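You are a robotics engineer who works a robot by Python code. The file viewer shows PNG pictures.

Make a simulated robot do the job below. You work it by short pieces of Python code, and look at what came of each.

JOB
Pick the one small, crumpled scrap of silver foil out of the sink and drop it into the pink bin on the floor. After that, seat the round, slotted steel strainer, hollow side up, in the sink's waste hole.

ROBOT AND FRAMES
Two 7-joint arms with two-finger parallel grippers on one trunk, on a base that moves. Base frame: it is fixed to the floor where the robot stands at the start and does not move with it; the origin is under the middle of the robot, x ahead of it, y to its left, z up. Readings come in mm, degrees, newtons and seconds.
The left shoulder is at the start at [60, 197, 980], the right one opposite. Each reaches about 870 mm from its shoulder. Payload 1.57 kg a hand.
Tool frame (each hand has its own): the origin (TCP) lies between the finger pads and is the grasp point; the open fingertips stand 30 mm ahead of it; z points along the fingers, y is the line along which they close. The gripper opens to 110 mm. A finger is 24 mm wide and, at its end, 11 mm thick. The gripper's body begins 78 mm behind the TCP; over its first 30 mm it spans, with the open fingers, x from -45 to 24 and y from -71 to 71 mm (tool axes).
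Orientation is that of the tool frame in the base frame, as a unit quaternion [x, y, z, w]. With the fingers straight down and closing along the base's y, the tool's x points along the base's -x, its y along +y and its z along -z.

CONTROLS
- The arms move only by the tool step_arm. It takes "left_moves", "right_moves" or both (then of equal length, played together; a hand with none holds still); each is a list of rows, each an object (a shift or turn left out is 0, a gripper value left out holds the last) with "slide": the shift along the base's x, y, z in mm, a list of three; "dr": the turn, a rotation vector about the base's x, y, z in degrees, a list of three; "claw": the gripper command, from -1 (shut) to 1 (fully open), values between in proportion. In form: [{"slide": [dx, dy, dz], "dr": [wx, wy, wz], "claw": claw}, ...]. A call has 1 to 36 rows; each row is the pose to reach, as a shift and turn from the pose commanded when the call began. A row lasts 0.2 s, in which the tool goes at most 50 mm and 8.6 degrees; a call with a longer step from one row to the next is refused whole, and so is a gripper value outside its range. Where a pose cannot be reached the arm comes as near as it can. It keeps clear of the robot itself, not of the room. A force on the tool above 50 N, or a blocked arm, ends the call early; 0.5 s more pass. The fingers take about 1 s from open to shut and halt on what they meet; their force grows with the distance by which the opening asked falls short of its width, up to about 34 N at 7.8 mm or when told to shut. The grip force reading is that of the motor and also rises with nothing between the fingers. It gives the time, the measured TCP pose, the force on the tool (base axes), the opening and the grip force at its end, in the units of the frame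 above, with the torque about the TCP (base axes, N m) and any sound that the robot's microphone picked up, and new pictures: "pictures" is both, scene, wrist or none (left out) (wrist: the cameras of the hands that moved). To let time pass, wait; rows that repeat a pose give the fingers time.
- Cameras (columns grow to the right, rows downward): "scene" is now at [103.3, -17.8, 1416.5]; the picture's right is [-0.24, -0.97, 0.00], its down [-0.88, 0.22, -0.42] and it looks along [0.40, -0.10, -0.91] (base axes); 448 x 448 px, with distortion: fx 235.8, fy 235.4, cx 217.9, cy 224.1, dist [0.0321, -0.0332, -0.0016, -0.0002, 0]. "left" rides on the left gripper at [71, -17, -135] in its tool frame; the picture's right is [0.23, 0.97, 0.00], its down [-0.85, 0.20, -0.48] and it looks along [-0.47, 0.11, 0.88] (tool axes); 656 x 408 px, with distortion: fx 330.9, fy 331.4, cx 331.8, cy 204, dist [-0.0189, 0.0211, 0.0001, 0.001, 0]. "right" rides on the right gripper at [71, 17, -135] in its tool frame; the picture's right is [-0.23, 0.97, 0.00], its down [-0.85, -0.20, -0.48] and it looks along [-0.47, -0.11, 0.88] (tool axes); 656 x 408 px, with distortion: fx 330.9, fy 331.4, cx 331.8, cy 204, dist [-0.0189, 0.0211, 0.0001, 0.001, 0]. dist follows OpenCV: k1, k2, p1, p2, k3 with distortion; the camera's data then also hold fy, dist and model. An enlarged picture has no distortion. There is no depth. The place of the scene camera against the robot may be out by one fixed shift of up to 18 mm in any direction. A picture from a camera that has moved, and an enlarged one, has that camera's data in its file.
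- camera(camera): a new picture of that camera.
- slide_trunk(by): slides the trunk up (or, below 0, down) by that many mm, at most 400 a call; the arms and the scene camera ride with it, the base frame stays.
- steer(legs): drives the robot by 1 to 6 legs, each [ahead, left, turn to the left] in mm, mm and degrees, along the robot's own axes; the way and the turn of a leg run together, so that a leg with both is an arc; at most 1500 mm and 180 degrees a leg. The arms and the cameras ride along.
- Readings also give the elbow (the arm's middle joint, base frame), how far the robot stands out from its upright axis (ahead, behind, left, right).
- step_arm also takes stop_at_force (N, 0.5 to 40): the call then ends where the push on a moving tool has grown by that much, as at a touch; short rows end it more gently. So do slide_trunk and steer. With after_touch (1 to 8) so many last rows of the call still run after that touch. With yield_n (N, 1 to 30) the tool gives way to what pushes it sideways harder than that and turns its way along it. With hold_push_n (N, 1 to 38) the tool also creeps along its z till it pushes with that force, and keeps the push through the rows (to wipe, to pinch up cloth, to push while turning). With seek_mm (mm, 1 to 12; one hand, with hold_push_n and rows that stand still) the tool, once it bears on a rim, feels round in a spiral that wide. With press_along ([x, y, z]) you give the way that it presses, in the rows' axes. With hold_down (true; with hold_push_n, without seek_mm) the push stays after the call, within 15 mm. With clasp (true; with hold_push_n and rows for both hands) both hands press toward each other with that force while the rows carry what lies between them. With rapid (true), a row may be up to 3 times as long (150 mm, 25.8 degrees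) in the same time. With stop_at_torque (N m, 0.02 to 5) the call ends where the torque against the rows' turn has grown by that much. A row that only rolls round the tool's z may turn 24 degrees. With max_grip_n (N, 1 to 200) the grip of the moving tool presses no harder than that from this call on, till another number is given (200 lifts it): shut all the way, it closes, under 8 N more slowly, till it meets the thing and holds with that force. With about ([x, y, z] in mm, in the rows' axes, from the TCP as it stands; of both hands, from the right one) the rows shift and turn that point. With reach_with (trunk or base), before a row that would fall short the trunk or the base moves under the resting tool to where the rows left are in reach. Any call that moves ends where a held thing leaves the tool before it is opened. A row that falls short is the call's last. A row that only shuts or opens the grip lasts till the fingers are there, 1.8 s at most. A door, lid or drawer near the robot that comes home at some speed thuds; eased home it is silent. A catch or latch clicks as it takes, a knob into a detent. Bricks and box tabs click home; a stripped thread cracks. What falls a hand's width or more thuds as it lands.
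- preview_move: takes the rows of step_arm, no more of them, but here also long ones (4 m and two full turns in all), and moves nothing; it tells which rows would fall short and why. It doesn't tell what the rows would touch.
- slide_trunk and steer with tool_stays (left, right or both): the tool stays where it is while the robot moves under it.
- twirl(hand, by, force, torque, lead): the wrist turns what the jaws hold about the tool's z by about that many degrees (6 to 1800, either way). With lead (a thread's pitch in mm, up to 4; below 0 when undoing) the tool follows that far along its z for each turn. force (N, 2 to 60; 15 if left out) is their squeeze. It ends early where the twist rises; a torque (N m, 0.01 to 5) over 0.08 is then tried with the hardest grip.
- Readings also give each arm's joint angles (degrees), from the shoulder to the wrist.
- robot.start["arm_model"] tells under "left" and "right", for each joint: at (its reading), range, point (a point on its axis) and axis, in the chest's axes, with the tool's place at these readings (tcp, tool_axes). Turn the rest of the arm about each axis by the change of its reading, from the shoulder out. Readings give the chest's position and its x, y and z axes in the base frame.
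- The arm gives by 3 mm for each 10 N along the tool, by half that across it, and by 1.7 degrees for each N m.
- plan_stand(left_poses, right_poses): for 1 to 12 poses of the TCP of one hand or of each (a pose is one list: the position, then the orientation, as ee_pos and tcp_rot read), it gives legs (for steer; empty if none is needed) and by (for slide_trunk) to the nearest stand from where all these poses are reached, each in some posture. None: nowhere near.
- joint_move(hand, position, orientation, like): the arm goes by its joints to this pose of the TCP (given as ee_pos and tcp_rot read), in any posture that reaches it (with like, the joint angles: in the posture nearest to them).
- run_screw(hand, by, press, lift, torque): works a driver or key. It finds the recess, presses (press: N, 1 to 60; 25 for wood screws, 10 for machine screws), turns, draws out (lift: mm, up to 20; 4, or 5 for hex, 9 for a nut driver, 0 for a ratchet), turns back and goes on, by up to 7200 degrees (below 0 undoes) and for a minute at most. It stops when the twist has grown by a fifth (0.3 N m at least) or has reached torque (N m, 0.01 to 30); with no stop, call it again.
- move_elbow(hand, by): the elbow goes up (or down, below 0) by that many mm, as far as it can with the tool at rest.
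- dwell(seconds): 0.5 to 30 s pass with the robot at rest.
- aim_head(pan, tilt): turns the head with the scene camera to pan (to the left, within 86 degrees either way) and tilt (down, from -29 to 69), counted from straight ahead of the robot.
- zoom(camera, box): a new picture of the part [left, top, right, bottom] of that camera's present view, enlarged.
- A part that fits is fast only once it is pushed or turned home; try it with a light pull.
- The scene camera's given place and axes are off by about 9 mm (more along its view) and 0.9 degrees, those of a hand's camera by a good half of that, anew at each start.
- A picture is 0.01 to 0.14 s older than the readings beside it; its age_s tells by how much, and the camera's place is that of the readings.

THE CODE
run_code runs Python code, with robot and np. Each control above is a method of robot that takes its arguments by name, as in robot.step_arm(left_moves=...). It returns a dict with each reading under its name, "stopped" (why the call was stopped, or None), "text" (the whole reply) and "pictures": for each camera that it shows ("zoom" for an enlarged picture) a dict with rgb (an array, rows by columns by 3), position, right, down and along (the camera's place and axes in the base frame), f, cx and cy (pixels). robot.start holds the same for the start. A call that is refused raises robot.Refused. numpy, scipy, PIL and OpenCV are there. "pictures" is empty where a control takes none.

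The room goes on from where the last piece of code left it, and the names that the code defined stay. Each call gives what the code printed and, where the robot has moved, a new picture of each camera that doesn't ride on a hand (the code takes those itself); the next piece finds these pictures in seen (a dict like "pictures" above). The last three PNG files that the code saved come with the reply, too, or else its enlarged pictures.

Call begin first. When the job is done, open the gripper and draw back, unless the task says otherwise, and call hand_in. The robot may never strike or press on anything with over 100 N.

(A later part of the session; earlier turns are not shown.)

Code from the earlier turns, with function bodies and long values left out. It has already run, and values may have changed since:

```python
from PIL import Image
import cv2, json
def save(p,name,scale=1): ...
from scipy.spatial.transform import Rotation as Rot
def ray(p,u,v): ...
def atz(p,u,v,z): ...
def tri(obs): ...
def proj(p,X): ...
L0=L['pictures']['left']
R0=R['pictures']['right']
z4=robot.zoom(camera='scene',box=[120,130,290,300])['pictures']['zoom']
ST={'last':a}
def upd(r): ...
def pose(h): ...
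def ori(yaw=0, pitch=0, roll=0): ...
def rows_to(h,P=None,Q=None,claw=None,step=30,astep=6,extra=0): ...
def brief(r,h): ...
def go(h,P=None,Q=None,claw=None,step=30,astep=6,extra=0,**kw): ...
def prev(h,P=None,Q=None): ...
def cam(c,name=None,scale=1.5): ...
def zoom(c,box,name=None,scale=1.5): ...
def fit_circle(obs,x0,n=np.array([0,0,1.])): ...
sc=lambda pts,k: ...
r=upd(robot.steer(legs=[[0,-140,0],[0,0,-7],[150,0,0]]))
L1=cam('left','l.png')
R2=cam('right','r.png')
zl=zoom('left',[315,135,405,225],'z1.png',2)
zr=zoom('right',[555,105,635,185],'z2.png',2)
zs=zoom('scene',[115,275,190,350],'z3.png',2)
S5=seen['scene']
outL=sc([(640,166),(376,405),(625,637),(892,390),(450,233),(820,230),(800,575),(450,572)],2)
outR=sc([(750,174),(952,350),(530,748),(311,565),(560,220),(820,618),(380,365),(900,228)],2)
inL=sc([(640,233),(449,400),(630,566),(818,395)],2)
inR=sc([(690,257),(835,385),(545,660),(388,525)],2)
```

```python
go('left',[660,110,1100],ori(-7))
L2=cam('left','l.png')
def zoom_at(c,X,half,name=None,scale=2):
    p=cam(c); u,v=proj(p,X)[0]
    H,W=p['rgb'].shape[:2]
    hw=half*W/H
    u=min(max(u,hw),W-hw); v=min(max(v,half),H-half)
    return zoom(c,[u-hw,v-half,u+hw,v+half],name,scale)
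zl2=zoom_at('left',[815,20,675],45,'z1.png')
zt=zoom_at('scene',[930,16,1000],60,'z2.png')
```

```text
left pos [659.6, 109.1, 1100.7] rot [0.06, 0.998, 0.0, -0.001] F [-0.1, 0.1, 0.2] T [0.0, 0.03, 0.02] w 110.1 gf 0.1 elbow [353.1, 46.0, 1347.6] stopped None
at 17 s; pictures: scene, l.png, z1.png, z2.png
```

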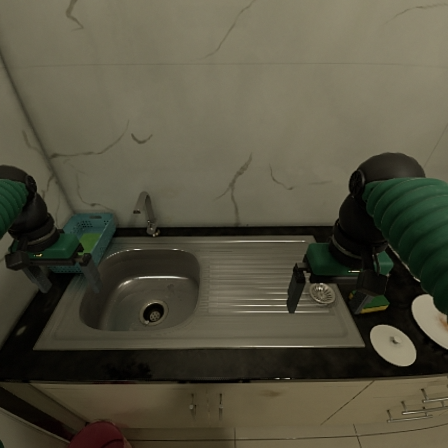

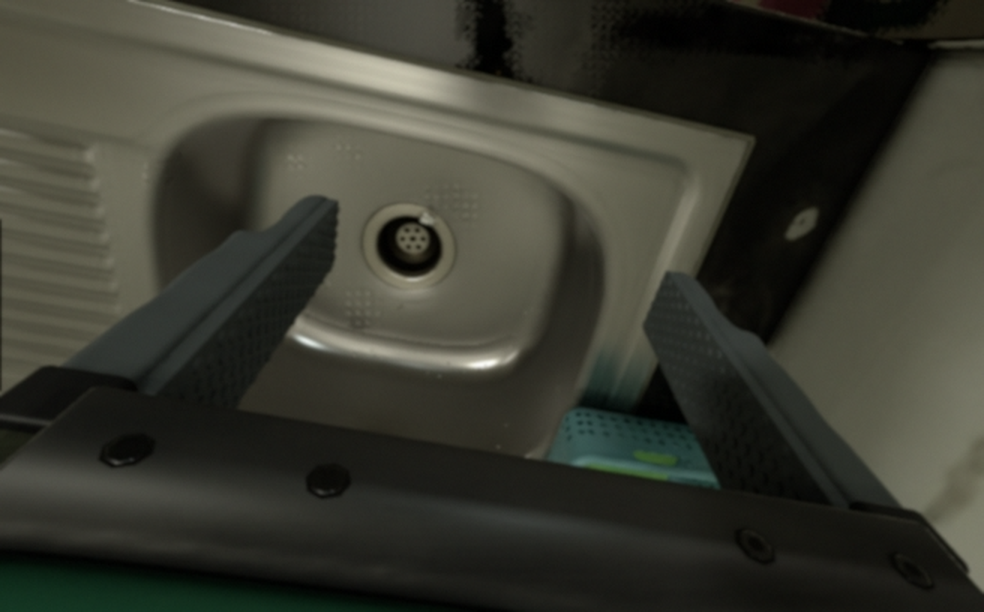

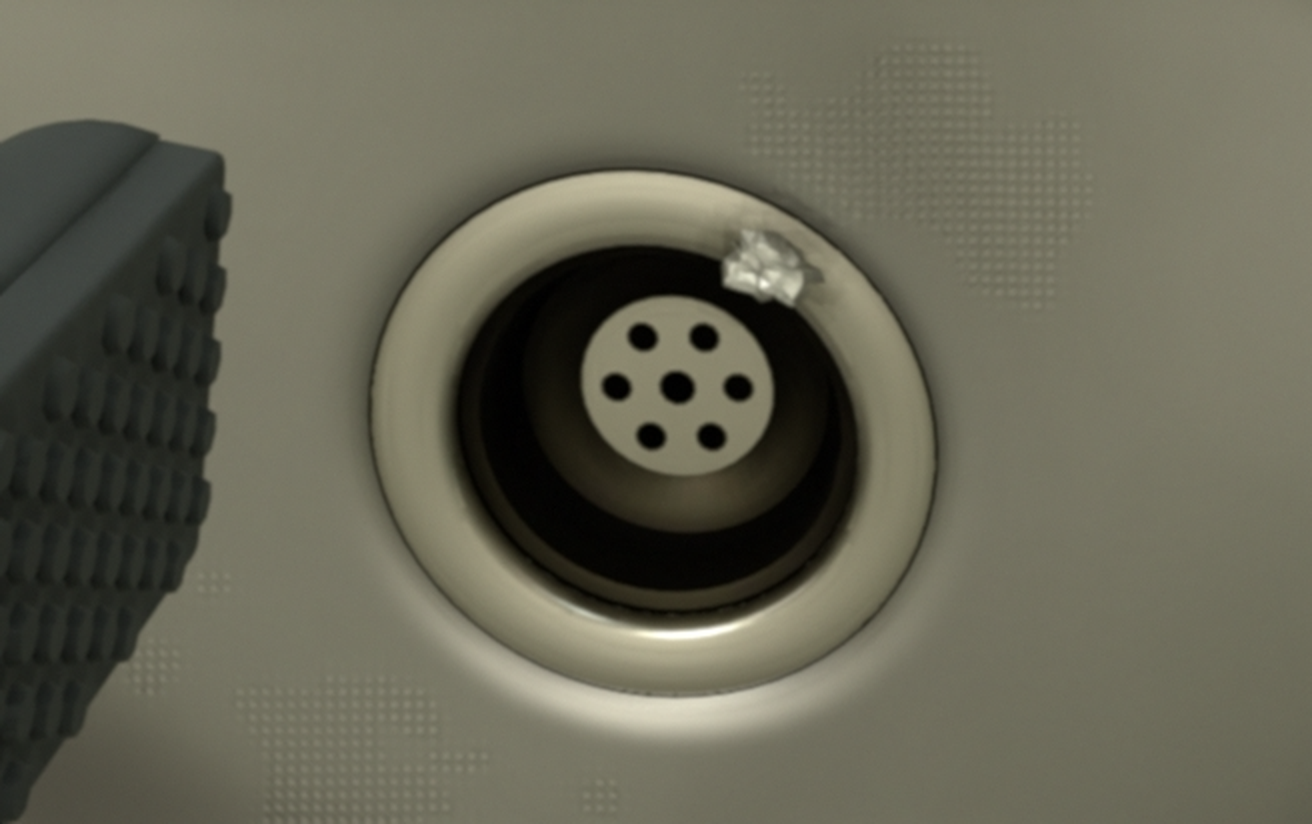

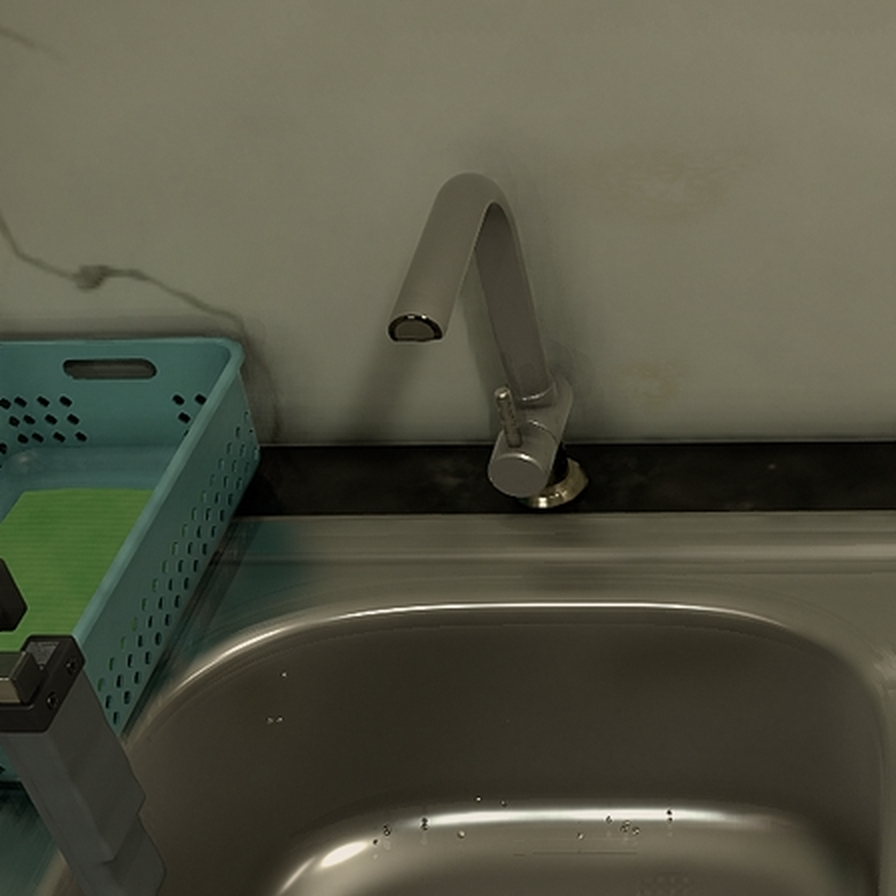

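```python
print('spout',tri([(zt,415/2,328/2),(z4,490/2,187/2)]))
print('lever top',tri([(zt,502/2,391/2),(z4,499/2,270/2)]))
print('valve',tri([(zt,517/2,473/2),(z4,499/2,328/2)]))
print('base',tri([(zt,545/2,505/2),(z4,505/2,359/2)]))
FO=[(zl,758/2,255/2),(zl2,764/2,267/2)]; GR=[(zl,623/2,353/2),(zl2,677/2,387/2)]
print('foil',tri(FO),'grate',tri(GR))
prev('left',[760,45,930],ori(-35))
go('left',[760,45,1000],ori(-35),claw=-0.3)
go('left',[760,45,930],ori(-35))
L3=cam('left','l.png')
zl3=zoom_at('left',[815,20,675],65,'z1.png')
```

```text
spout (array([ 943.5,   18. , 1062.6]), [0.4, 0.4])
lever top (array([1057.6,   14.8,  932.6]), [1.6, 1.6])
valve (array([1047.8,   15.1,  881.9]), [1.5, 1.5])
base (array([1074.9,   10.5,  832. ]), [1.6, 1.6])
foil (array([786.6,  37. , 660.7]), [0.3, 0.3]) grate (array([827.7,  15.6, 625.6]), [0.2, 0.2])
every row is in reach
left pos [760.1, 48.2, 998.2] rot [0.299, 0.954, -0.001, 0.0] F [-0.3, 0.1, 0.0] T [-0.02, 0.0, -0.01] w 38.8 gf 0.1 elbow [447.5, 38.4, 1283.8] stopped None
left pos [759.9, 46.7, 930.2] rot [0.304, 0.953, -0.001, 0.0] F [0.1, -0.3, 0.6] T [0.0, 0.01, -0.01] w 38.8 gf 0.1 elbow [462.1, 39.3, 1275.8] stopped None
at 20 s; pictures: scene, l.png, z1.png
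```

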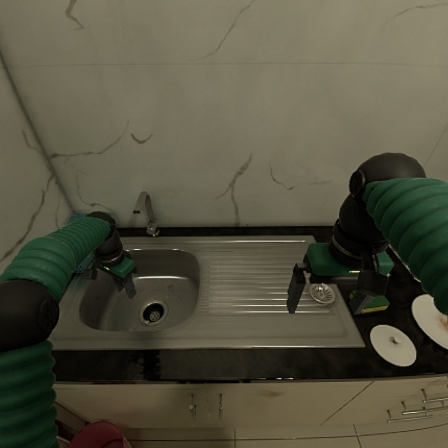

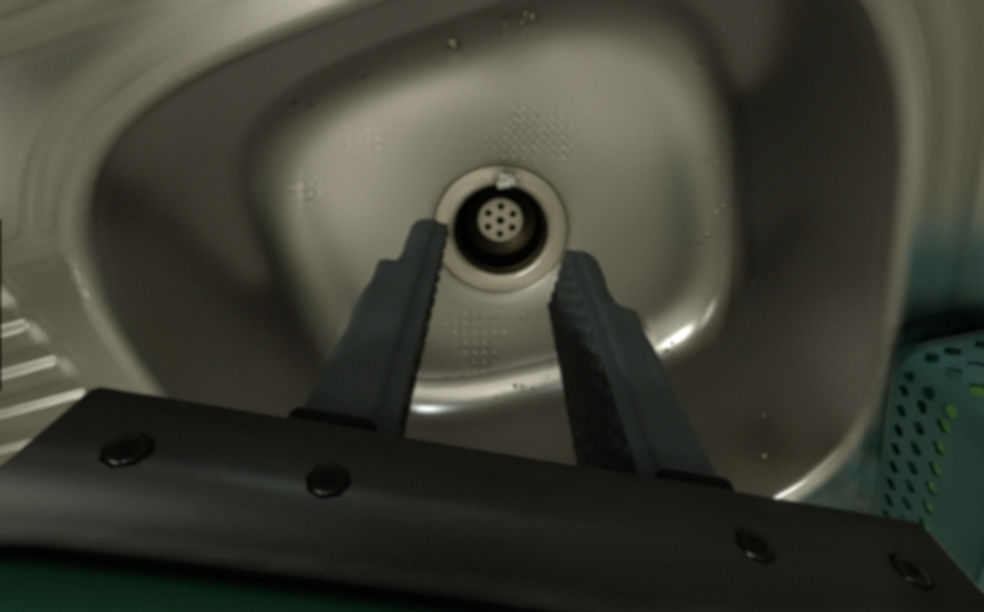

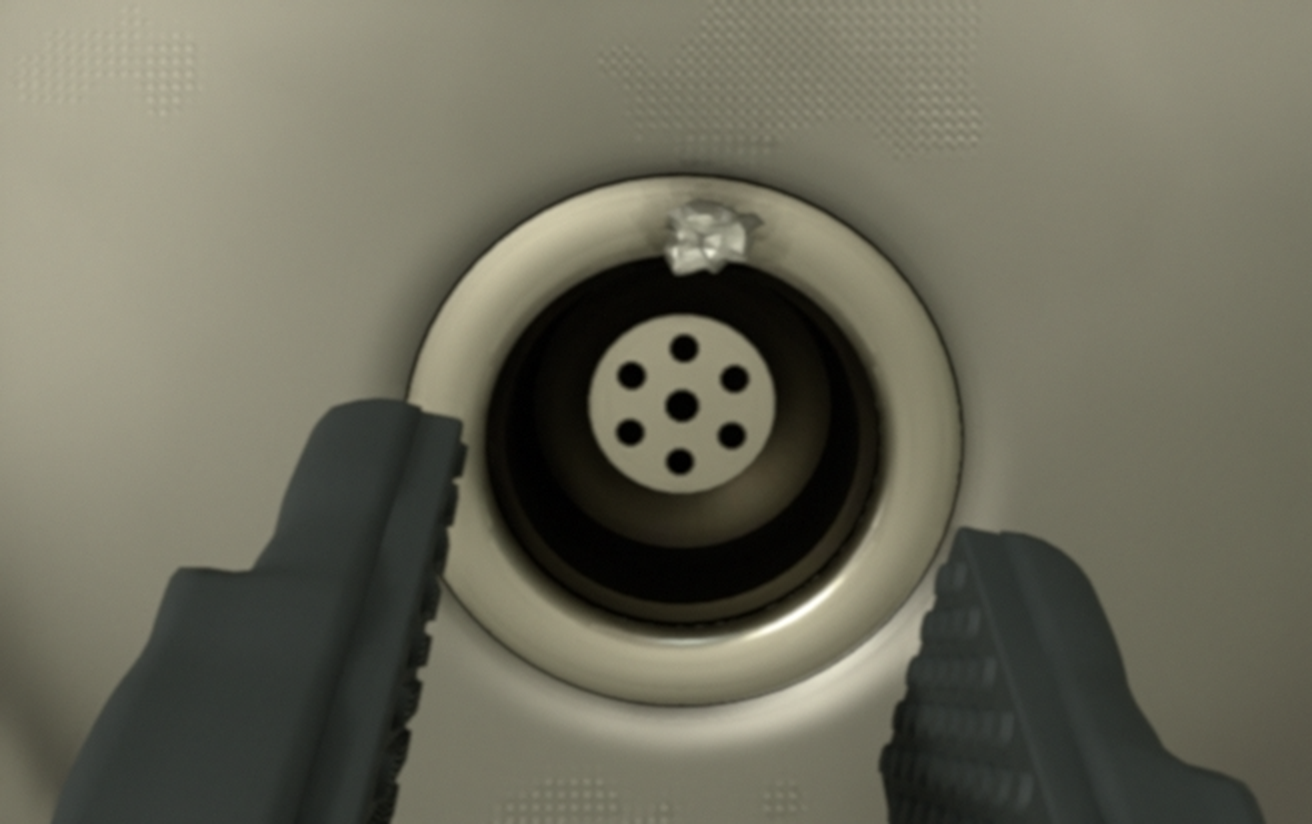

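```python
FO.append((zl3,706/2,238/2)); GR.append((zl3,682/2,405/2))
print('foil',tri(FO),'grate',tri(GR))
for u,v in [(365,5),(250,52),(150,105),(95,180),(100,285),(160,385),(870,20),(897,150),(890,330),(860,430),(790,495)]:
    print('rim',atz(L3,u/1.5,v/1.5,840))
prev('left',[787,37,690],ori(-35))
go('left',[785,38,800],ori(-35),step=25,extra=1)
L4=cam('left','l.png')
zl4=zoom_at('left',[815,20,665],90,'z1.png')
```

```text
foil (array([790. ,  37.9, 653.2]), [0.4, 2.0, 1.8]) grate (array([831.2,  16.2, 618.7]), [0.5, 1.8, 1.7])
rim [661.7  29.  840. ]
rim [658.2 -22.6 840. ]
rim [658.8 -74.3 840. ]
rim [ 674.9 -119.7  840. ]
rim [ 717.4 -157.   840. ]
rim [ 779.8 -171.9  840. ]
rim [742.2 210.7 840. ]
rim [799.5 219.6 840. ]
rim [897.6 214.1 840. ]
rim [965.5 195.4 840. ]
rim [1007.4  150.1  840. ]
every row is in reach
left pos [785.8, 37.6, 800.4] rot [0.301, 0.954, -0.001, 0.001] F [-0.2, -0.5, 0.0] T [0.01, 0.02, -0.01] w 38.8 gf 0.0 elbow [509.5, 35.8, 1201.3] stopped None
at 22 s; pictures: scene, l.png, z1.png
```

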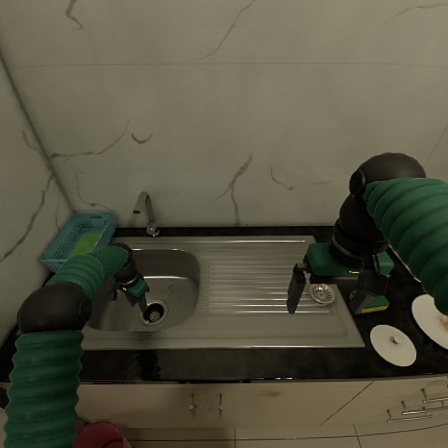

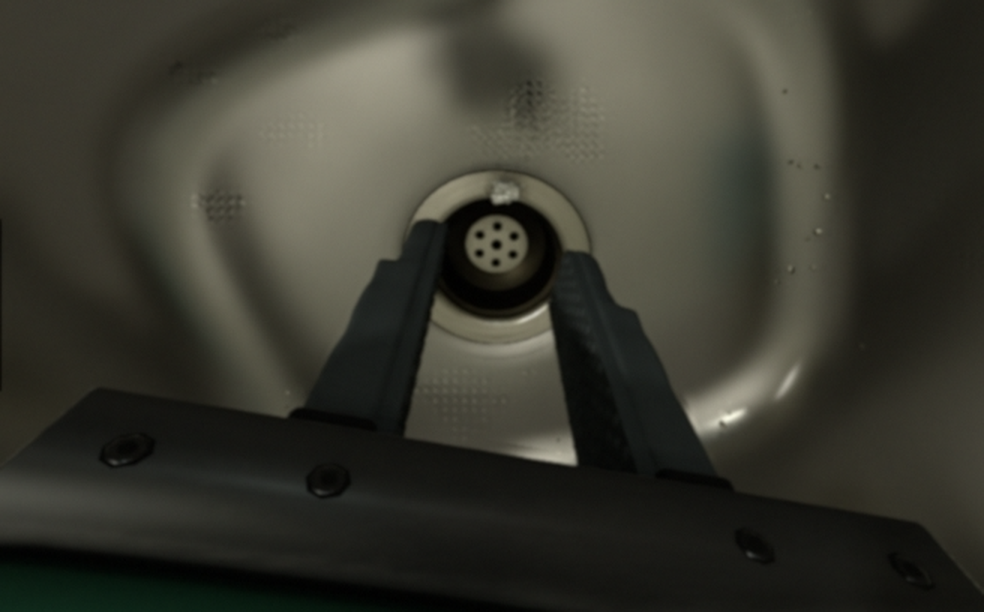

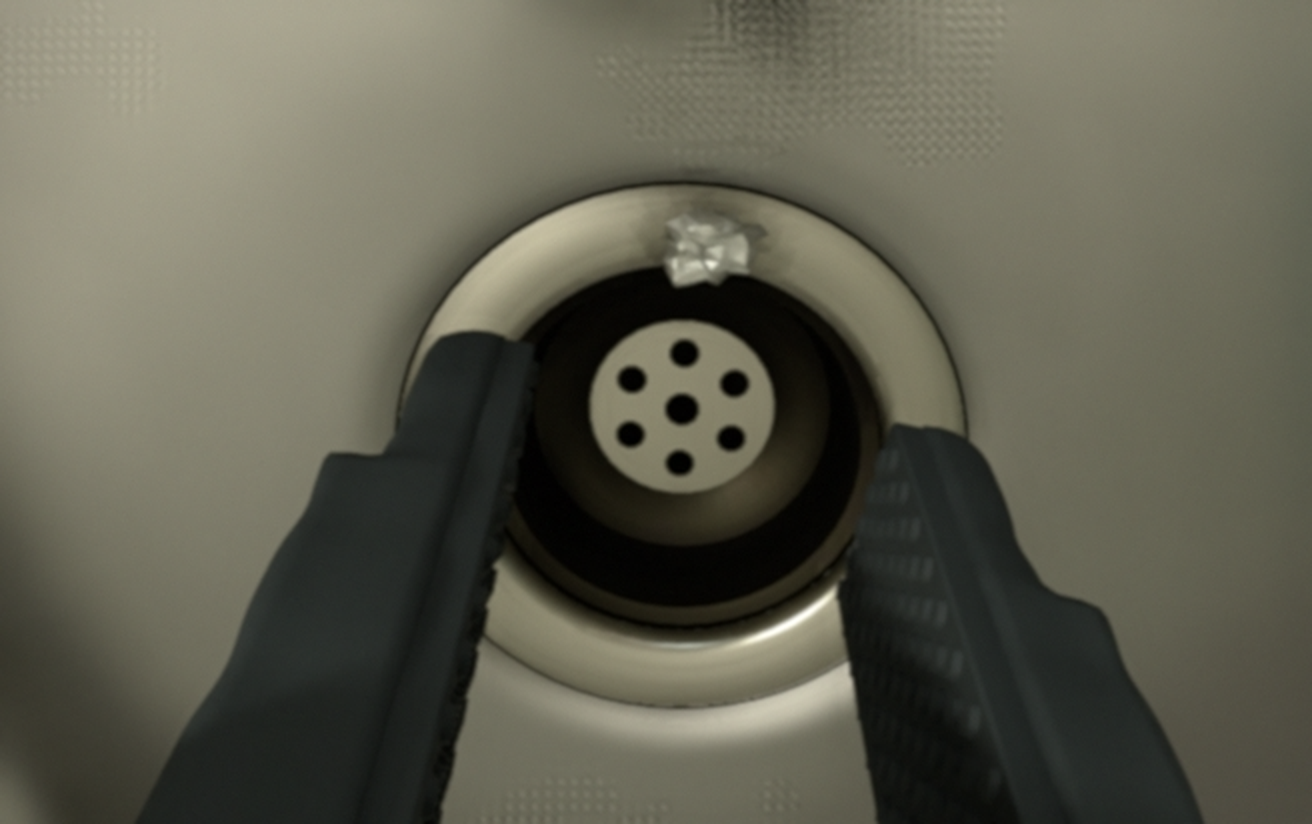

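```python
from scipy import ndimage as ndi
def grate_center(p,guess):
    g=p['rgb'].astype(float).mean(2)
    u0,v0=guess
    # dark blobs enclosed by the bright grate
    x0,x1,y0,y1=int(max(u0-110,0)),int(u0+110),int(max(v0-110,0)),int(v0+110)
    sub=ndi.gaussian_filter(g,0.7)[y0:y1,x0:x1]
    thr=0.5*np.percentile(g[int(v0)-20:int(v0)+20,int(u0)-20:int(u0)+20],85)
    lab,n=ndi.label(sub<thr)
    c=[]
    for i in range(1,n+1):
        m=lab==i; A=m.sum()
        if 25<A<900:
            yy,xx=np.nonzero(m)
            if xx.min()==0 or yy.min()==0: continue
            if A/((np.ptp(xx)+1)*(np.ptp(yy)+1))>0.6: c.append((xx.mean()+x0,yy.mean()+y0))
    c=np.array(c)
    if len(c)<7: return None,len(c)
    m=c.mean(0); i=np.argmin(np.linalg.norm(c-m,axis=1)); return c[i],len(c)
GR.append((zl4,682/2,408/2)); FO.append((zl4,708/2,250/2))
for p,u,v in GR: print(grate_center(p,(u,v)),u,v)
G=tri(GR)[0]; print(G,tri(GR),tri(FO))
CAL=[]
for P,yaw,pit in [([790,20,810],10,0),([800,-10,810],45,0),([800,60,810],-75,0),([760,-30,830],-10,0),([770,90,830],-20,0),([790,30,830],-20,15)]:
    go('left',P,ori(yaw,pit),step=25,astep=7,extra=1)
    zz=zoom_at('left',G,80)
    c,n=grate_center(zz,proj(zz,G)[0]); print('   ',c,n,proj(zz,G)[0])
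    CAL.append((zz,c))
Image.fromarray(np.vstack([np.hstack([CAL[i][0]['rgb'],CAL[i+1][0]['rgb']]) for i in (0,2,4)])).save('m.png')
```

```text
(array([311.1, 176.3]), 7) 311.5 176.5
(array([338.2, 193.3]), 7) 338.5 193.5
(array([340.5, 202.5]), 7) 341.0 202.5
(array([340.6, 204.1]), 7) 341.0 204.0
[832.2  16.5 616.6] (array([832.2,  16.5, 616.6]), [0.6, 2.3, 1.1, 1.1]) (array([791. ,  38.3, 650.9]), [0.6, 2.6, 1.1, 1.4])
left pos [788.6, 17.6, 810.2] rot [-0.089, 0.996, 0.001, -0.001] F [0.1, -0.7, 0.3] T [0.01, -0.02, 0.01] w 38.8 gf 0.1 elbow [511.5, 7.2, 1198.2] stopped None
    None 6 [330.6 208.9]
left pos [800.3, -8.1, 810.4] rot [-0.381, 0.925, 0.0, -0.003] F [-0.7, 0.3, -0.3] T [0.03, 0.0, -0.02] w 38.8 gf 0.2 elbow [514.9, -17.5, 1185.7] stopped None
    None 6 [330.5 207.6]
left pos [801.8, 59.5, 810.8] rot [0.608, 0.794, -0.003, -0.001] F [-0.1, 0.2, -0.2] T [0.0, -0.01, -0.01] w 38.8 gf 0.0 elbow [515.8, 59.7, 1184.3] stopped None
    [340.1 208.5] 7 [330.  206.3]
left pos [760.0, -30.3, 829.8] rot [0.087, 0.996, 0.004, 0.001] F [1.0, -0.6, 0.4] T [0.01, 0.0, 0.01] w 38.8 gf 0.1 elbow [488.8, -10.3, 1232.9] stopped None
    None 5 [328.5 207.5]
left pos [770.2, 89.9, 830.2] rot [0.171, 0.985, -0.002, -0.002] F [-0.5, -0.3, 0.6] T [0.0, 0.02, 0.01] w 38.8 gf 0.1 elbow [497.9, 58.9, 1225.6] stopped None
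    None 3 [329.4 208.3]
left pos [789.9, 30.9, 827.6] rot [0.172, 0.976, -0.022, 0.131] F [0.2, -0.4, 0.1] T [-0.01, 0.02, 0.03] w 38.8 gf 0.1 elbow [480.6, 49.3, 1252.7] stopped None
    [327.  205.5] 7 [330.5 208.3]
at 37 s; pictures: scene, m.png
```

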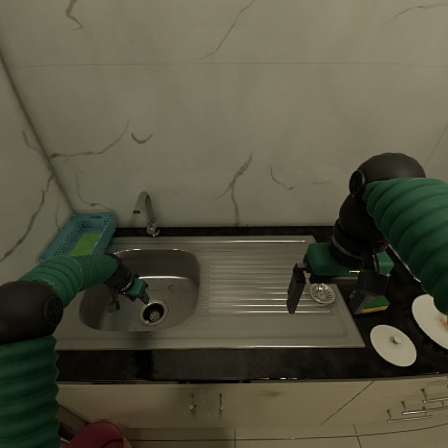

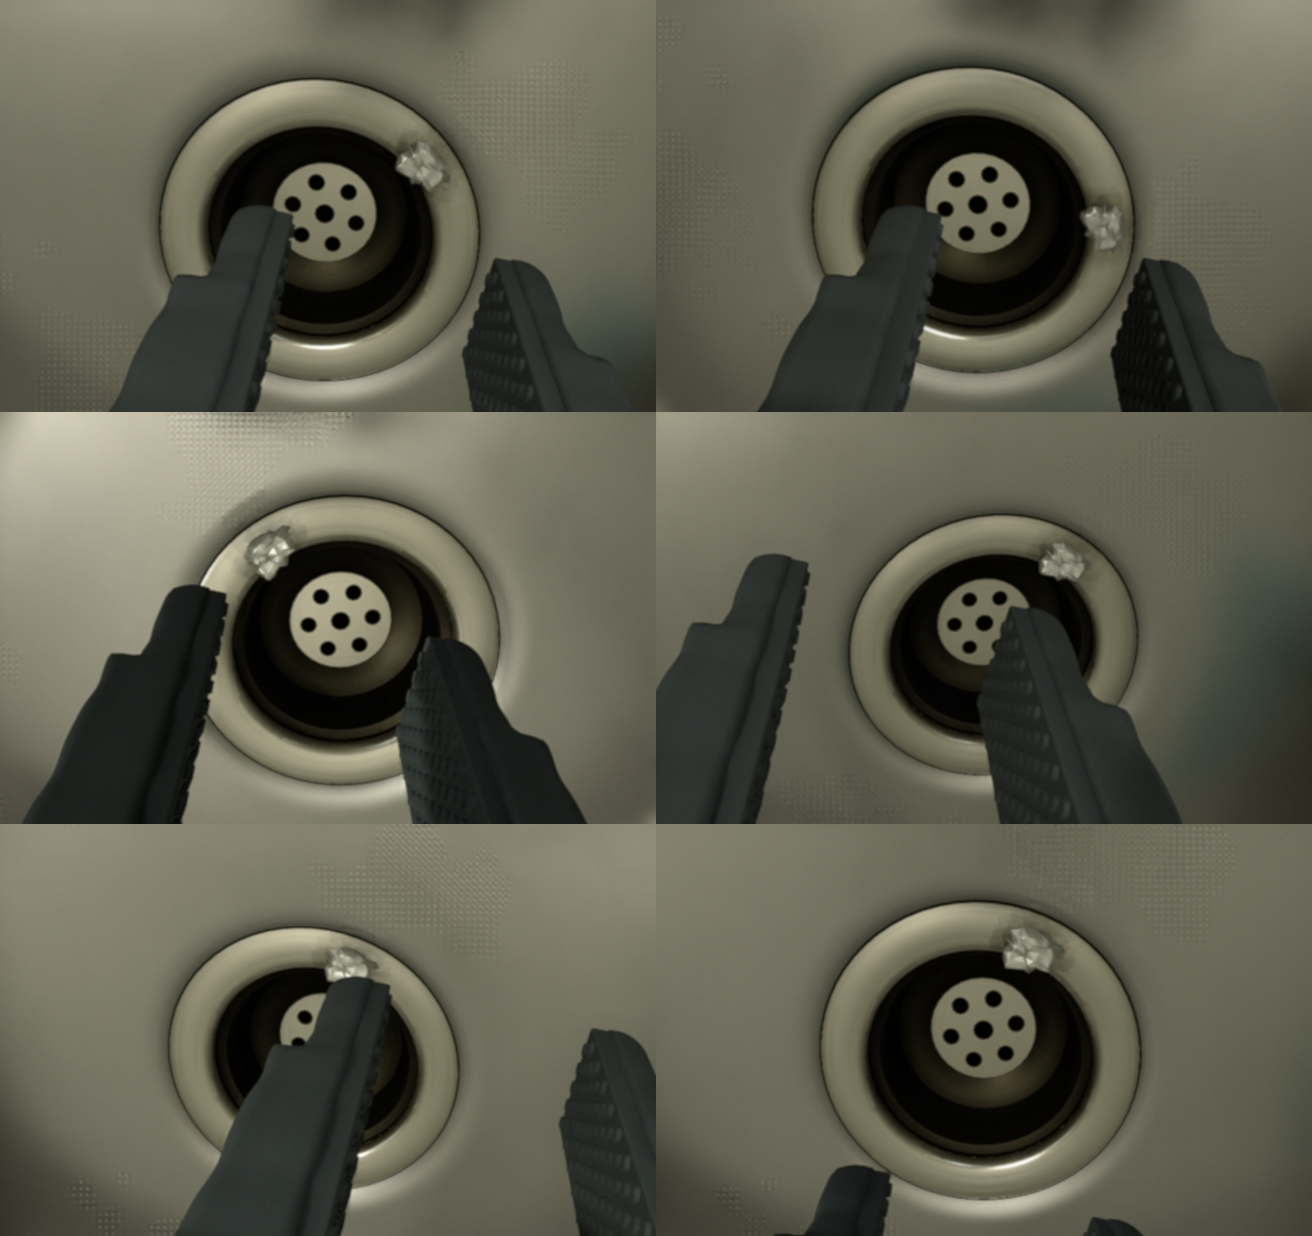

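```python
from scipy.optimize import least_squares
def corr(p,x):
    R=np.stack([p['right'],p['down'],p['along']],1).astype(float)
    U,_,Vt=np.linalg.svd(R); R=U@Vt
    R2=R@Rot.from_rotvec(np.radians(x[:3])).as_matrix()
    q=dict(p); q['right'],q['down'],q['along']=R2[:,0],R2[:,1],R2[:,2]
    q['position']=np.array(p['position'])+R@x[3:6]; return q
C=[c[0] for c in CAL]
GRa=[(zl,311.1,176.3),(zl2,338.2,193.3),(zl3,340.5,202.5),(zl4,340.6,204.1),(C[0],324.3,213.3),(C[1],977.5-656,204),(C[2],340.1,208.5),(C[3],984.3-656,623-412),(C[5],327,205.5)]
FOa=FO+[(C[0],420,165),(C[1],1102-656,226),(C[2],269,553-412),(C[3],1062-656,562-412),(C[5],1028-656,949-824)]
FL=[(zl,outL),(zl2,sc([(630,168),(370,405),(680,697),(937,450)],2)),(zl3,sc([(680,174),(963,435),(680,706),(412,375)],2)),(zl4,sc([(685,182),(966,410),(680,707),(400,405)],2)),
    (C[0],[(315,78),(160,218),(480,230),(325,380)]),(C[1],[(970-656,67),(813-656,212),(1134-656,228),(975-656,373)]),(C[2],[(345,495-412),(500,640-412),(345,785-412)]),(C[3],[(1002-656,514-412),(850-656,650-412),(1138-656,636-412)]),(C[4],[(300,927-824),(169,1045-824),(459,1070-824)]),(C[5],[(978-656,901-824),(820-656,1048-824),(1141-656,1050-824),(982-656,1200-824)])]
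def res(x):
    out=list(x[:3]/0.5)+list(x[3:6]/4)
    for obs,X,s in ((GRa,x[6:9],0.5),(FOa,x[9:12],1.0)):
        for p,u,v in obs:
            o,d=ray(corr(p,x),u,v); e=(X-o)-d*((X-o)@d); out+=list(e/s)
    for p,pts in FL:
        q=corr(p,x)
        for u,v in pts:
            X=atz(q,u,v,x[14]); out.append((np.hypot(X[0]-x[12],X[1]-x[13])-x[15])/0.7)
    return np.array(out)
s=least_squares(res,np.r_[np.zeros(6),G,791,38,651,830,16,650,57]); x=s.x
np.set_printoptions(precision=2,suppress=True)
print('cam',x[:6],'grate',x[6:9],'foil',x[9:12],'flange',x[12:]); print(np.sqrt(np.mean(s.fun**2)))
cov=np.linalg.inv(s.jac.T@s.jac); print(np.sqrt(np.diag(cov)))
XL=x[:6].copy(); FOIL=x[9:12].copy(); DR=x[12:].copy()
# fingertip corners in tool frame (view zl4 at the pose recorded)
P4=np.array([785.8,37.6,800.4]); Q4=Rot.from_quat([0.301,0.954,-0.001,0.001])
for u,v,yy in ((531/2,343/2,-19.4),(890/2,424/2,19.4)):
    for nm,pp in (('raw',zl4),('corr',corr(zl4,XL))):
        o,d=ray(pp,u,v); o=Q4.inv().apply(o-P4); d=Q4.inv().apply(d)
        print(nm,o+d*(30-o[2])/d[2])
```

```text
cam [-0.38 -0.09  0.09  0.01 -1.93  9.35] grate [835.9   15.27 615.24] foil [794.75  37.05 649.49] flange [835.98  15.6  647.87  58.34]
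0.8958018179906557
[0.04 0.04 0.12 0.38 0.79 1.18 0.35 0.27 1.71 0.55 0.4  2.1  0.35 0.26
 1.52 0.2 ]
raw [ 13.46 -21.46  30.  ]
corr [ 12.92 -20.58  30.  ]
raw [13.41 21.61 30.  ]
corr [12.76 20.2  30.  ]
at 37 s; pictures: none, as the robot has not moved
```

```python
rad=(FOIL[:2]-DR[:2]); print(np.linalg.norm(rad), np.degrees(np.arctan2(rad[1],rad[0])))
rad/=np.linalg.norm(rad)
YAW=np.degrees(np.arctan2(rad[1],rad[0]))-180; print(YAW)
AIM=FOIL[:2]-1.5*rad
go('left',[*AIM,790],ori(YAW),step=20,extra=1)
go('left',[*AIM,705],ori(YAW),step=15,extra=2,stop_at_force=6)
def tool_pts(h,pts):
    p,q=pose(h); return p+q.apply(pts)
def overlay(p,name,groups,scale=2):
    im=np.array(Image.fromarray(p['rgb']).resize((int(p['rgb'].shape[1]*scale),int(p['rgb'].shape[0]*scale)),Image.LANCZOS)).copy()
    for pts,col in groups:
        uv=(proj(p,pts)+0.5)*scale-0.5
        if len(uv)==1: cv2.drawMarker(im,tuple(int(round(t)) for t in uv[0]),col,cv2.MARKER_CROSS,12,1)
        else: cv2.polylines(im,[np.round(uv).astype(np.int32)],True,col,1,cv2.LINE_AA)
    Image.fromarray(im).save(name)
def circ(c,r,n=48): 
    t=np.linspace(0,2*np.pi,n,endpoint=False); return np.array(c)+r*np.stack([np.cos(t),np.sin(t),0*t],1)
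def feet(h,w,z=None):
    out=[]
    for sgn in (-1,1):
        P=tool_pts(h,np.array([[12,sgn*w/2,30],[-12,sgn*w/2,30],[-12,sgn*(w/2+11),30],[12,sgn*(w/2+11),30]]))
        if z is not None: P[:,2]=z
        out.append(P)
    return out
zl5=corr(zoom_at('left',FOIL,75),XL)
overlay(zl5,'z1.png',[([FOIL],(255,0,0)),(circ(DR[:3],DR[3]),(255,255,0))]+[(f,(0,255,0)) for f in feet('left',38.8,648)]+[(f,(0,255,255)) for f in feet('left',38.8)])
```

```text
46.47515584553704 152.5146697861721
-27.485330213827893
left pos [794.7, 36.2, 790.2] rot [0.24, 0.971, -0.002, -0.001] F [0.3, -0.2, 0.2] T [-0.01, -0.03, -0.01] w 38.8 gf 0.0 elbow [518.2, 34.2, 1183.0] stopped None
left pos [796.2, 33.8, 706.2] rot [0.238, 0.971, 0.002, -0.001] F [-0.1, -0.5, -0.1] T [-0.01, 0.0, -0.01] w 38.8 gf 0.2 elbow [541.1, 33.4, 1129.5] stopped None
at 42 s; pictures: scene, z1.png
```

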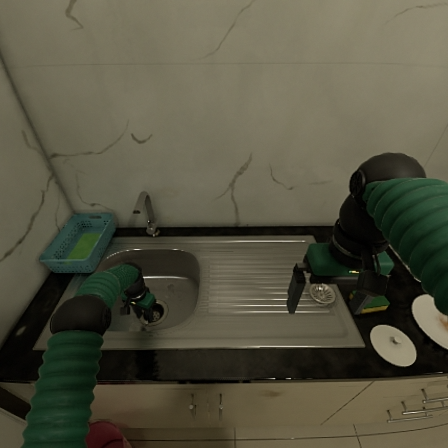

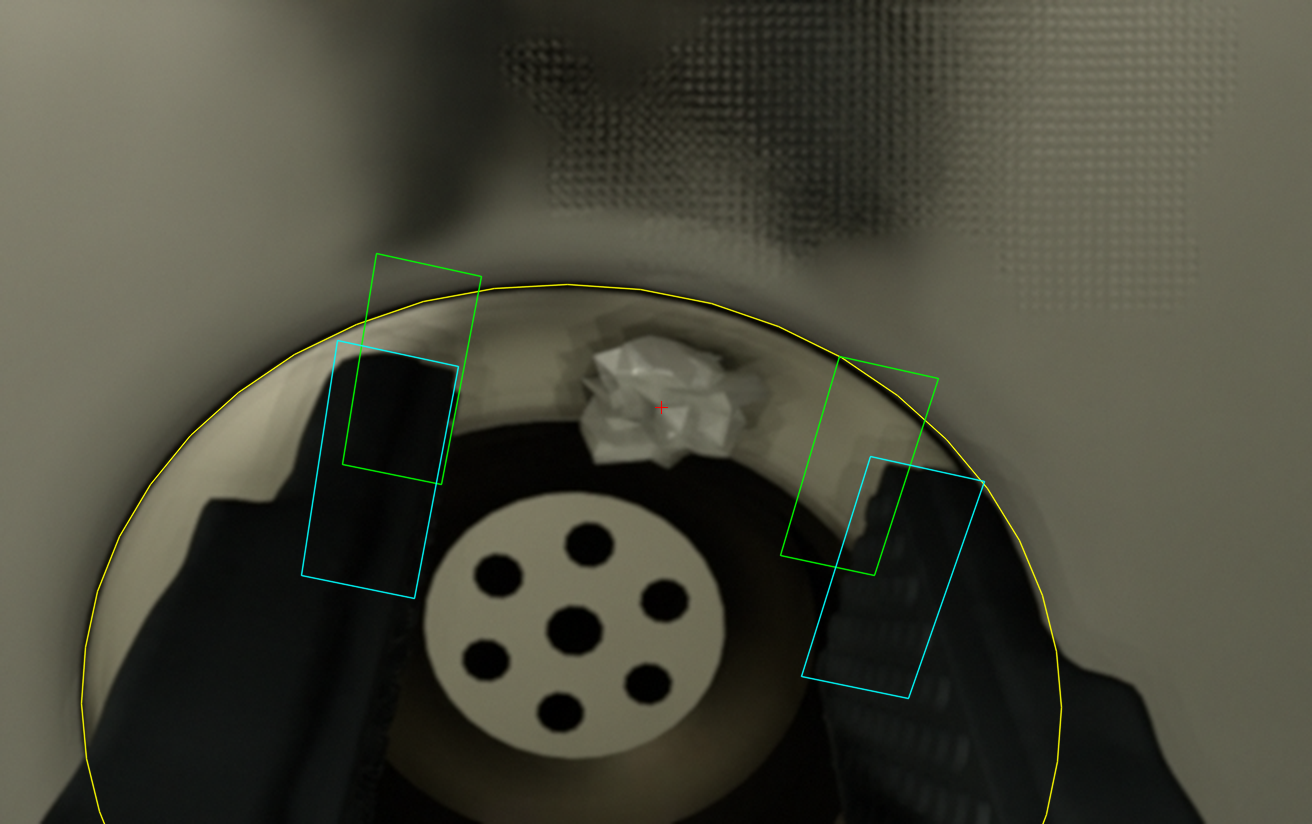

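```python
AIM2=FOIL[:2]-2.0*rad
go('left',[*AIM2,695],ori(YAW),claw=32/55-1,step=6,extra=3)
p,q=pose('left'); print('foil in tool',q.inv().apply(FOIL-p))
go('left',[*AIM2,684],None,step=3,extra=2,stop_at_force=3)
p,q=pose('left'); print('foil in tool',q.inv().apply(FOIL-p))
zl6=corr(zoom_at('left',FOIL,60),XL)
w=ST['last']['left_grip_width']
overlay(zl6,'z1.png',[([FOIL],(255,0,0)),(circ(DR[:3],DR[3]),(255,255,0))]+[(f,(0,255,0)) for f in feet('left',w,647)])
```

```text
left pos [797.4, 36.9, 694.4] rot [0.239, 0.971, -0.002, 0.004] F [-0.4, 0.5, -0.1] T [0.0, -0.04, 0.01] w 31.6 gf 0.1 elbow [539.4, 37.7, 1121.2] stopped None
foil in tool [ 2.81 -1.01 44.89]
left pos [797.2, 35.3, 685.5] rot [0.239, 0.971, -0.002, 0.004] F [-0.7, 0.3, -0.8] T [0.02, -0.02, 0.04] w 31.6 gf 0.0 elbow [541.1, 34.0, 1113.9] stopped None
foil in tool [ 3.29  0.48 35.98]
at 44 s; pictures: scene, z1.png
```

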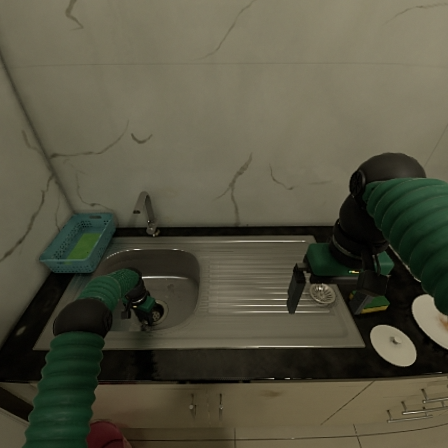

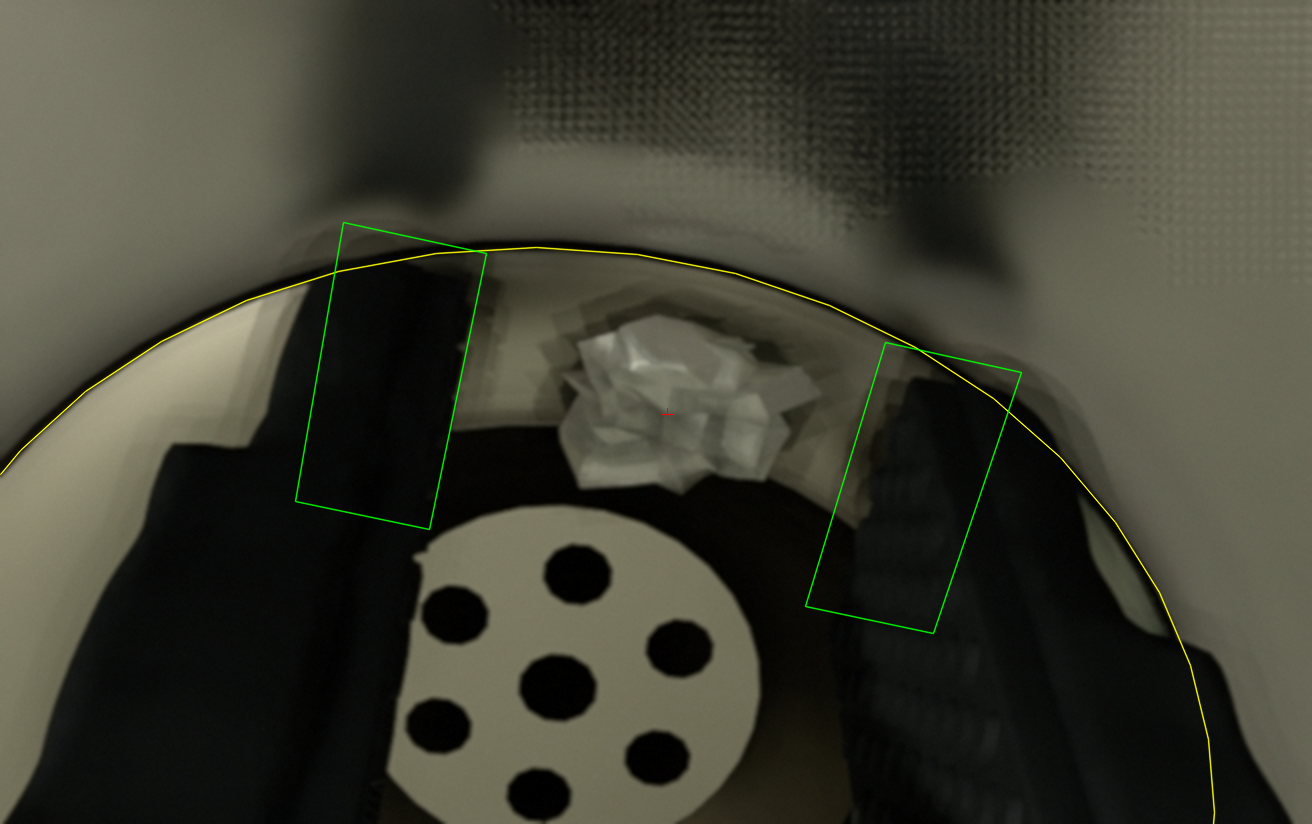

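```python
def rel(h,d,n=1,claw=None,extra=0,dr=(0,0,0),**kw):
    rows=[]
    for i in range(1,n+1):
        r={'slide':(np.array(d,float)*i/n).tolist(),'dr':(np.array(dr,float)*i/n).tolist()}
        if claw is not None: r['claw']=claw
        rows.append(r)
    rows+= [rows[-1]]*extra
    r=upd(robot.step_arm(**{h+'_moves':rows},**kw)); brief(r,h); return r
rel('left',[-0.7,0.5,-13],n=13,extra=2,stop_at_force=3)
r=upd(robot.dwell(seconds=0.6)); brief(r,'left')
p,q=pose('left'); print('foil in tool',q.inv().apply(FOIL-p))
zl7=corr(zoom_at('left',FOIL,60),XL)
overlay(zl7,'z1.png',[([FOIL],(255,0,0))]+[(f,(0,255,0)) for f in feet('left',w)])
```

```text
left pos [796.9, 36.8, 676.2] rot [0.239, 0.971, -0.002, 0.004] F [0.5, -0.4, 0.4] T [-0.03, 0.04, -0.02] w 31.6 gf 0.2 elbow [540.9, 38.8, 1105.8] stopped stopped in row 11 (left hand): the force on the tool changed by as much as was asked; the commanded pose now lies on the row's line, as far along as the tool got
left pos [797.0, 36.8, 676.2] rot [0.239, 0.971, -0.002, 0.004] F [0.7, -0.9, 0.5] T [0.04, -0.02, -0.02] w 31.6 gf 0.0 elbow [542.0, 40.0, 1107.6] stopped None
foil in tool [ 2.34 -0.77 26.69]
at 47 s; pictures: scene, z1.png
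```

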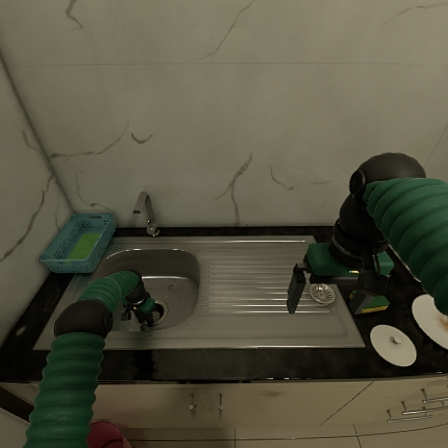

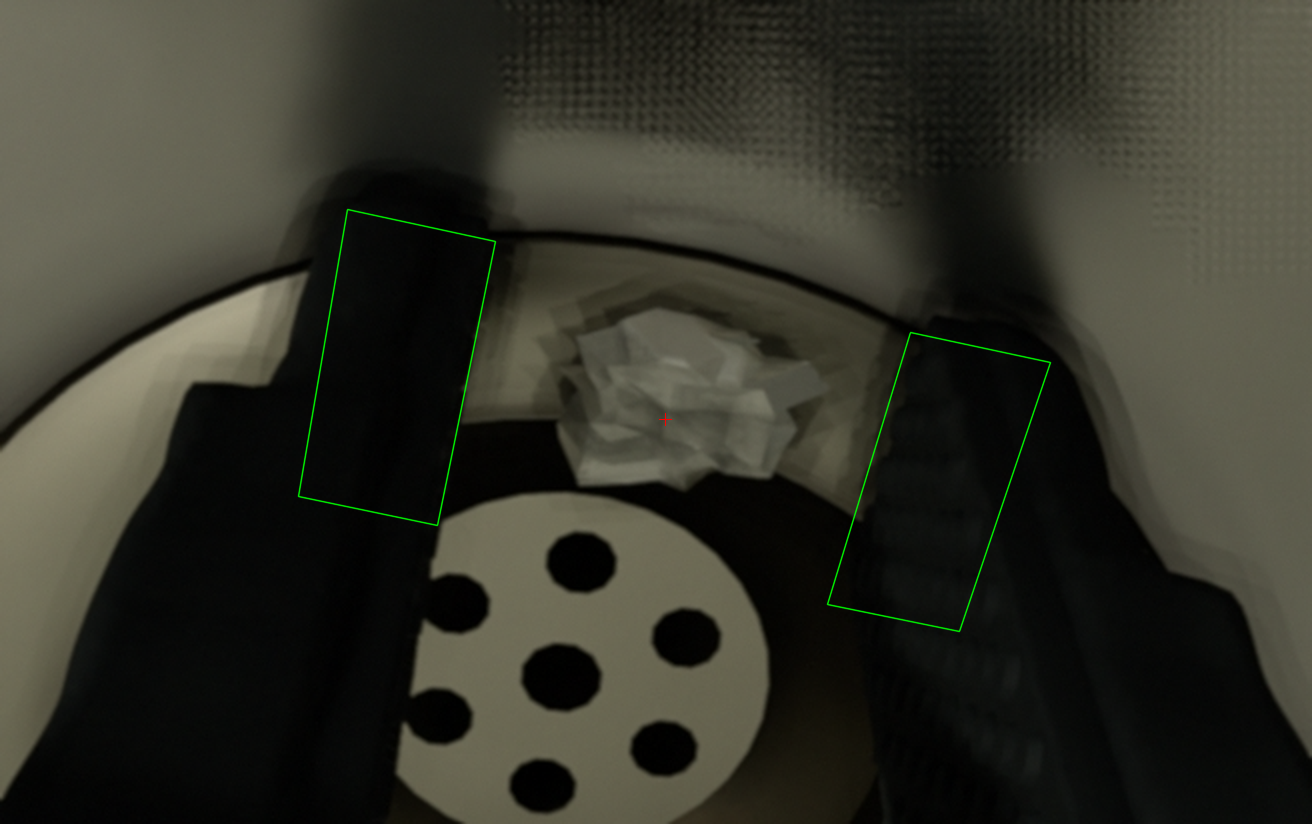

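```python
r=upd(robot.step_arm(left_moves=[{'claw':-1}]*3,max_grip_n=6)); brief(r,'left')
r=upd(robot.dwell(seconds=1.0)); brief(r,'left')
zl8=corr(zoom_at('left',FOIL,60),XL)
def bright(p,name,scale=2,g=0.6):
    im=(255*(p['rgb']/255.)**g).astype(np.uint8); q=dict(p); q['rgb']=im; save(q,name,scale)
bright(zl8,'z1.png')
```

```text
left pos [797.1, 37.3, 676.5] rot [0.238, 0.971, -0.003, 0.002] F [0.3, -0.4, 2.4] T [-0.01, -0.02, 0.04] w 17.1 gf 4.2 elbow [543.2, 36.8, 1107.4] stopped None
left pos [797.0, 37.3, 676.5] rot [0.238, 0.971, -0.003, 0.002] F [0.7, 0.5, 2.7] T [-0.02, -0.03, 0.0] w 17.1 gf 4.3 elbow [543.2, 36.8, 1107.4] stopped None
at 50 s; pictures: scene, z1.png
```

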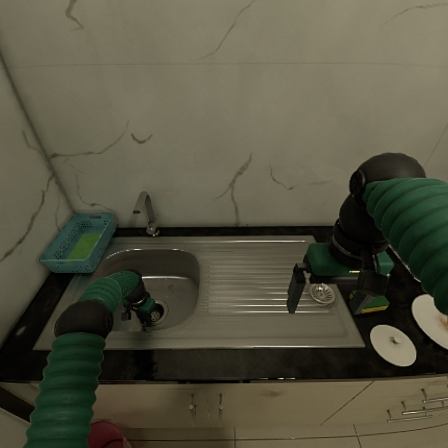

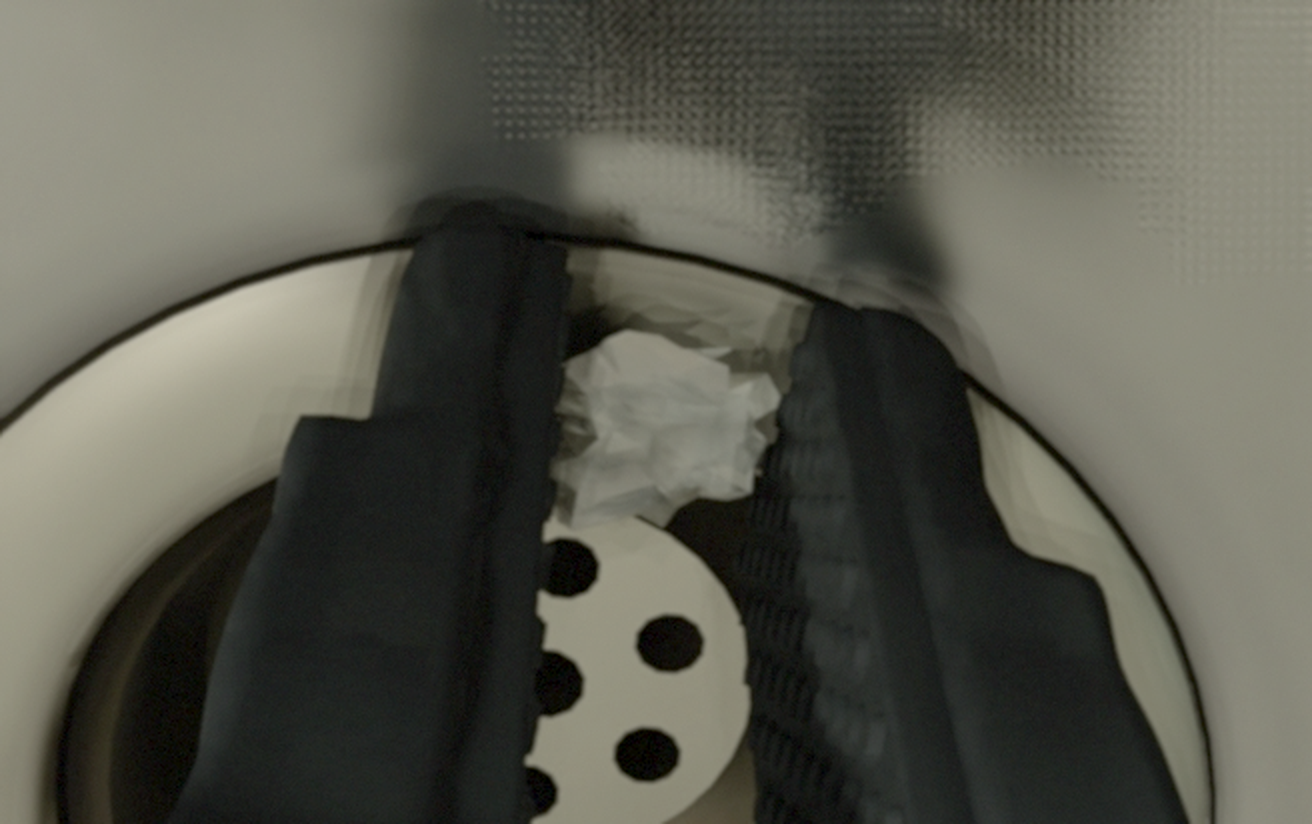

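```python
rel('left',[0,0,5],n=4,extra=1)
rel('left',[rad[0]*25,rad[1]*25,20],n=6,extra=2)
zl9=corr(zoom('left',[335-96,170-60,335+96,170+60]),XL); bright(zl9,'z1.png')
```

```text
left pos [794.8, 36.9, 680.2] rot [0.239, 0.971, -0.001, 0.0] F [0.8, -0.2, 0.2] T [-0.01, -0.01, -0.02] w 0.1 gf 9.7 elbow [541.8, 36.9, 1110.3] stopped stopped in row 5 (left hand): the held thing left the tool; the commanded pose is now the measured one
left pos [774.4, 47.2, 701.2] rot [0.239, 0.971, -0.002, 0.001] F [0.0, 0.8, 0.2] T [0.0, -0.05, -0.02] w 0.1 gf 9.4 elbow [532.8, 42.8, 1149.4] stopped None
at 53 s; pictures: scene, z1.png
```

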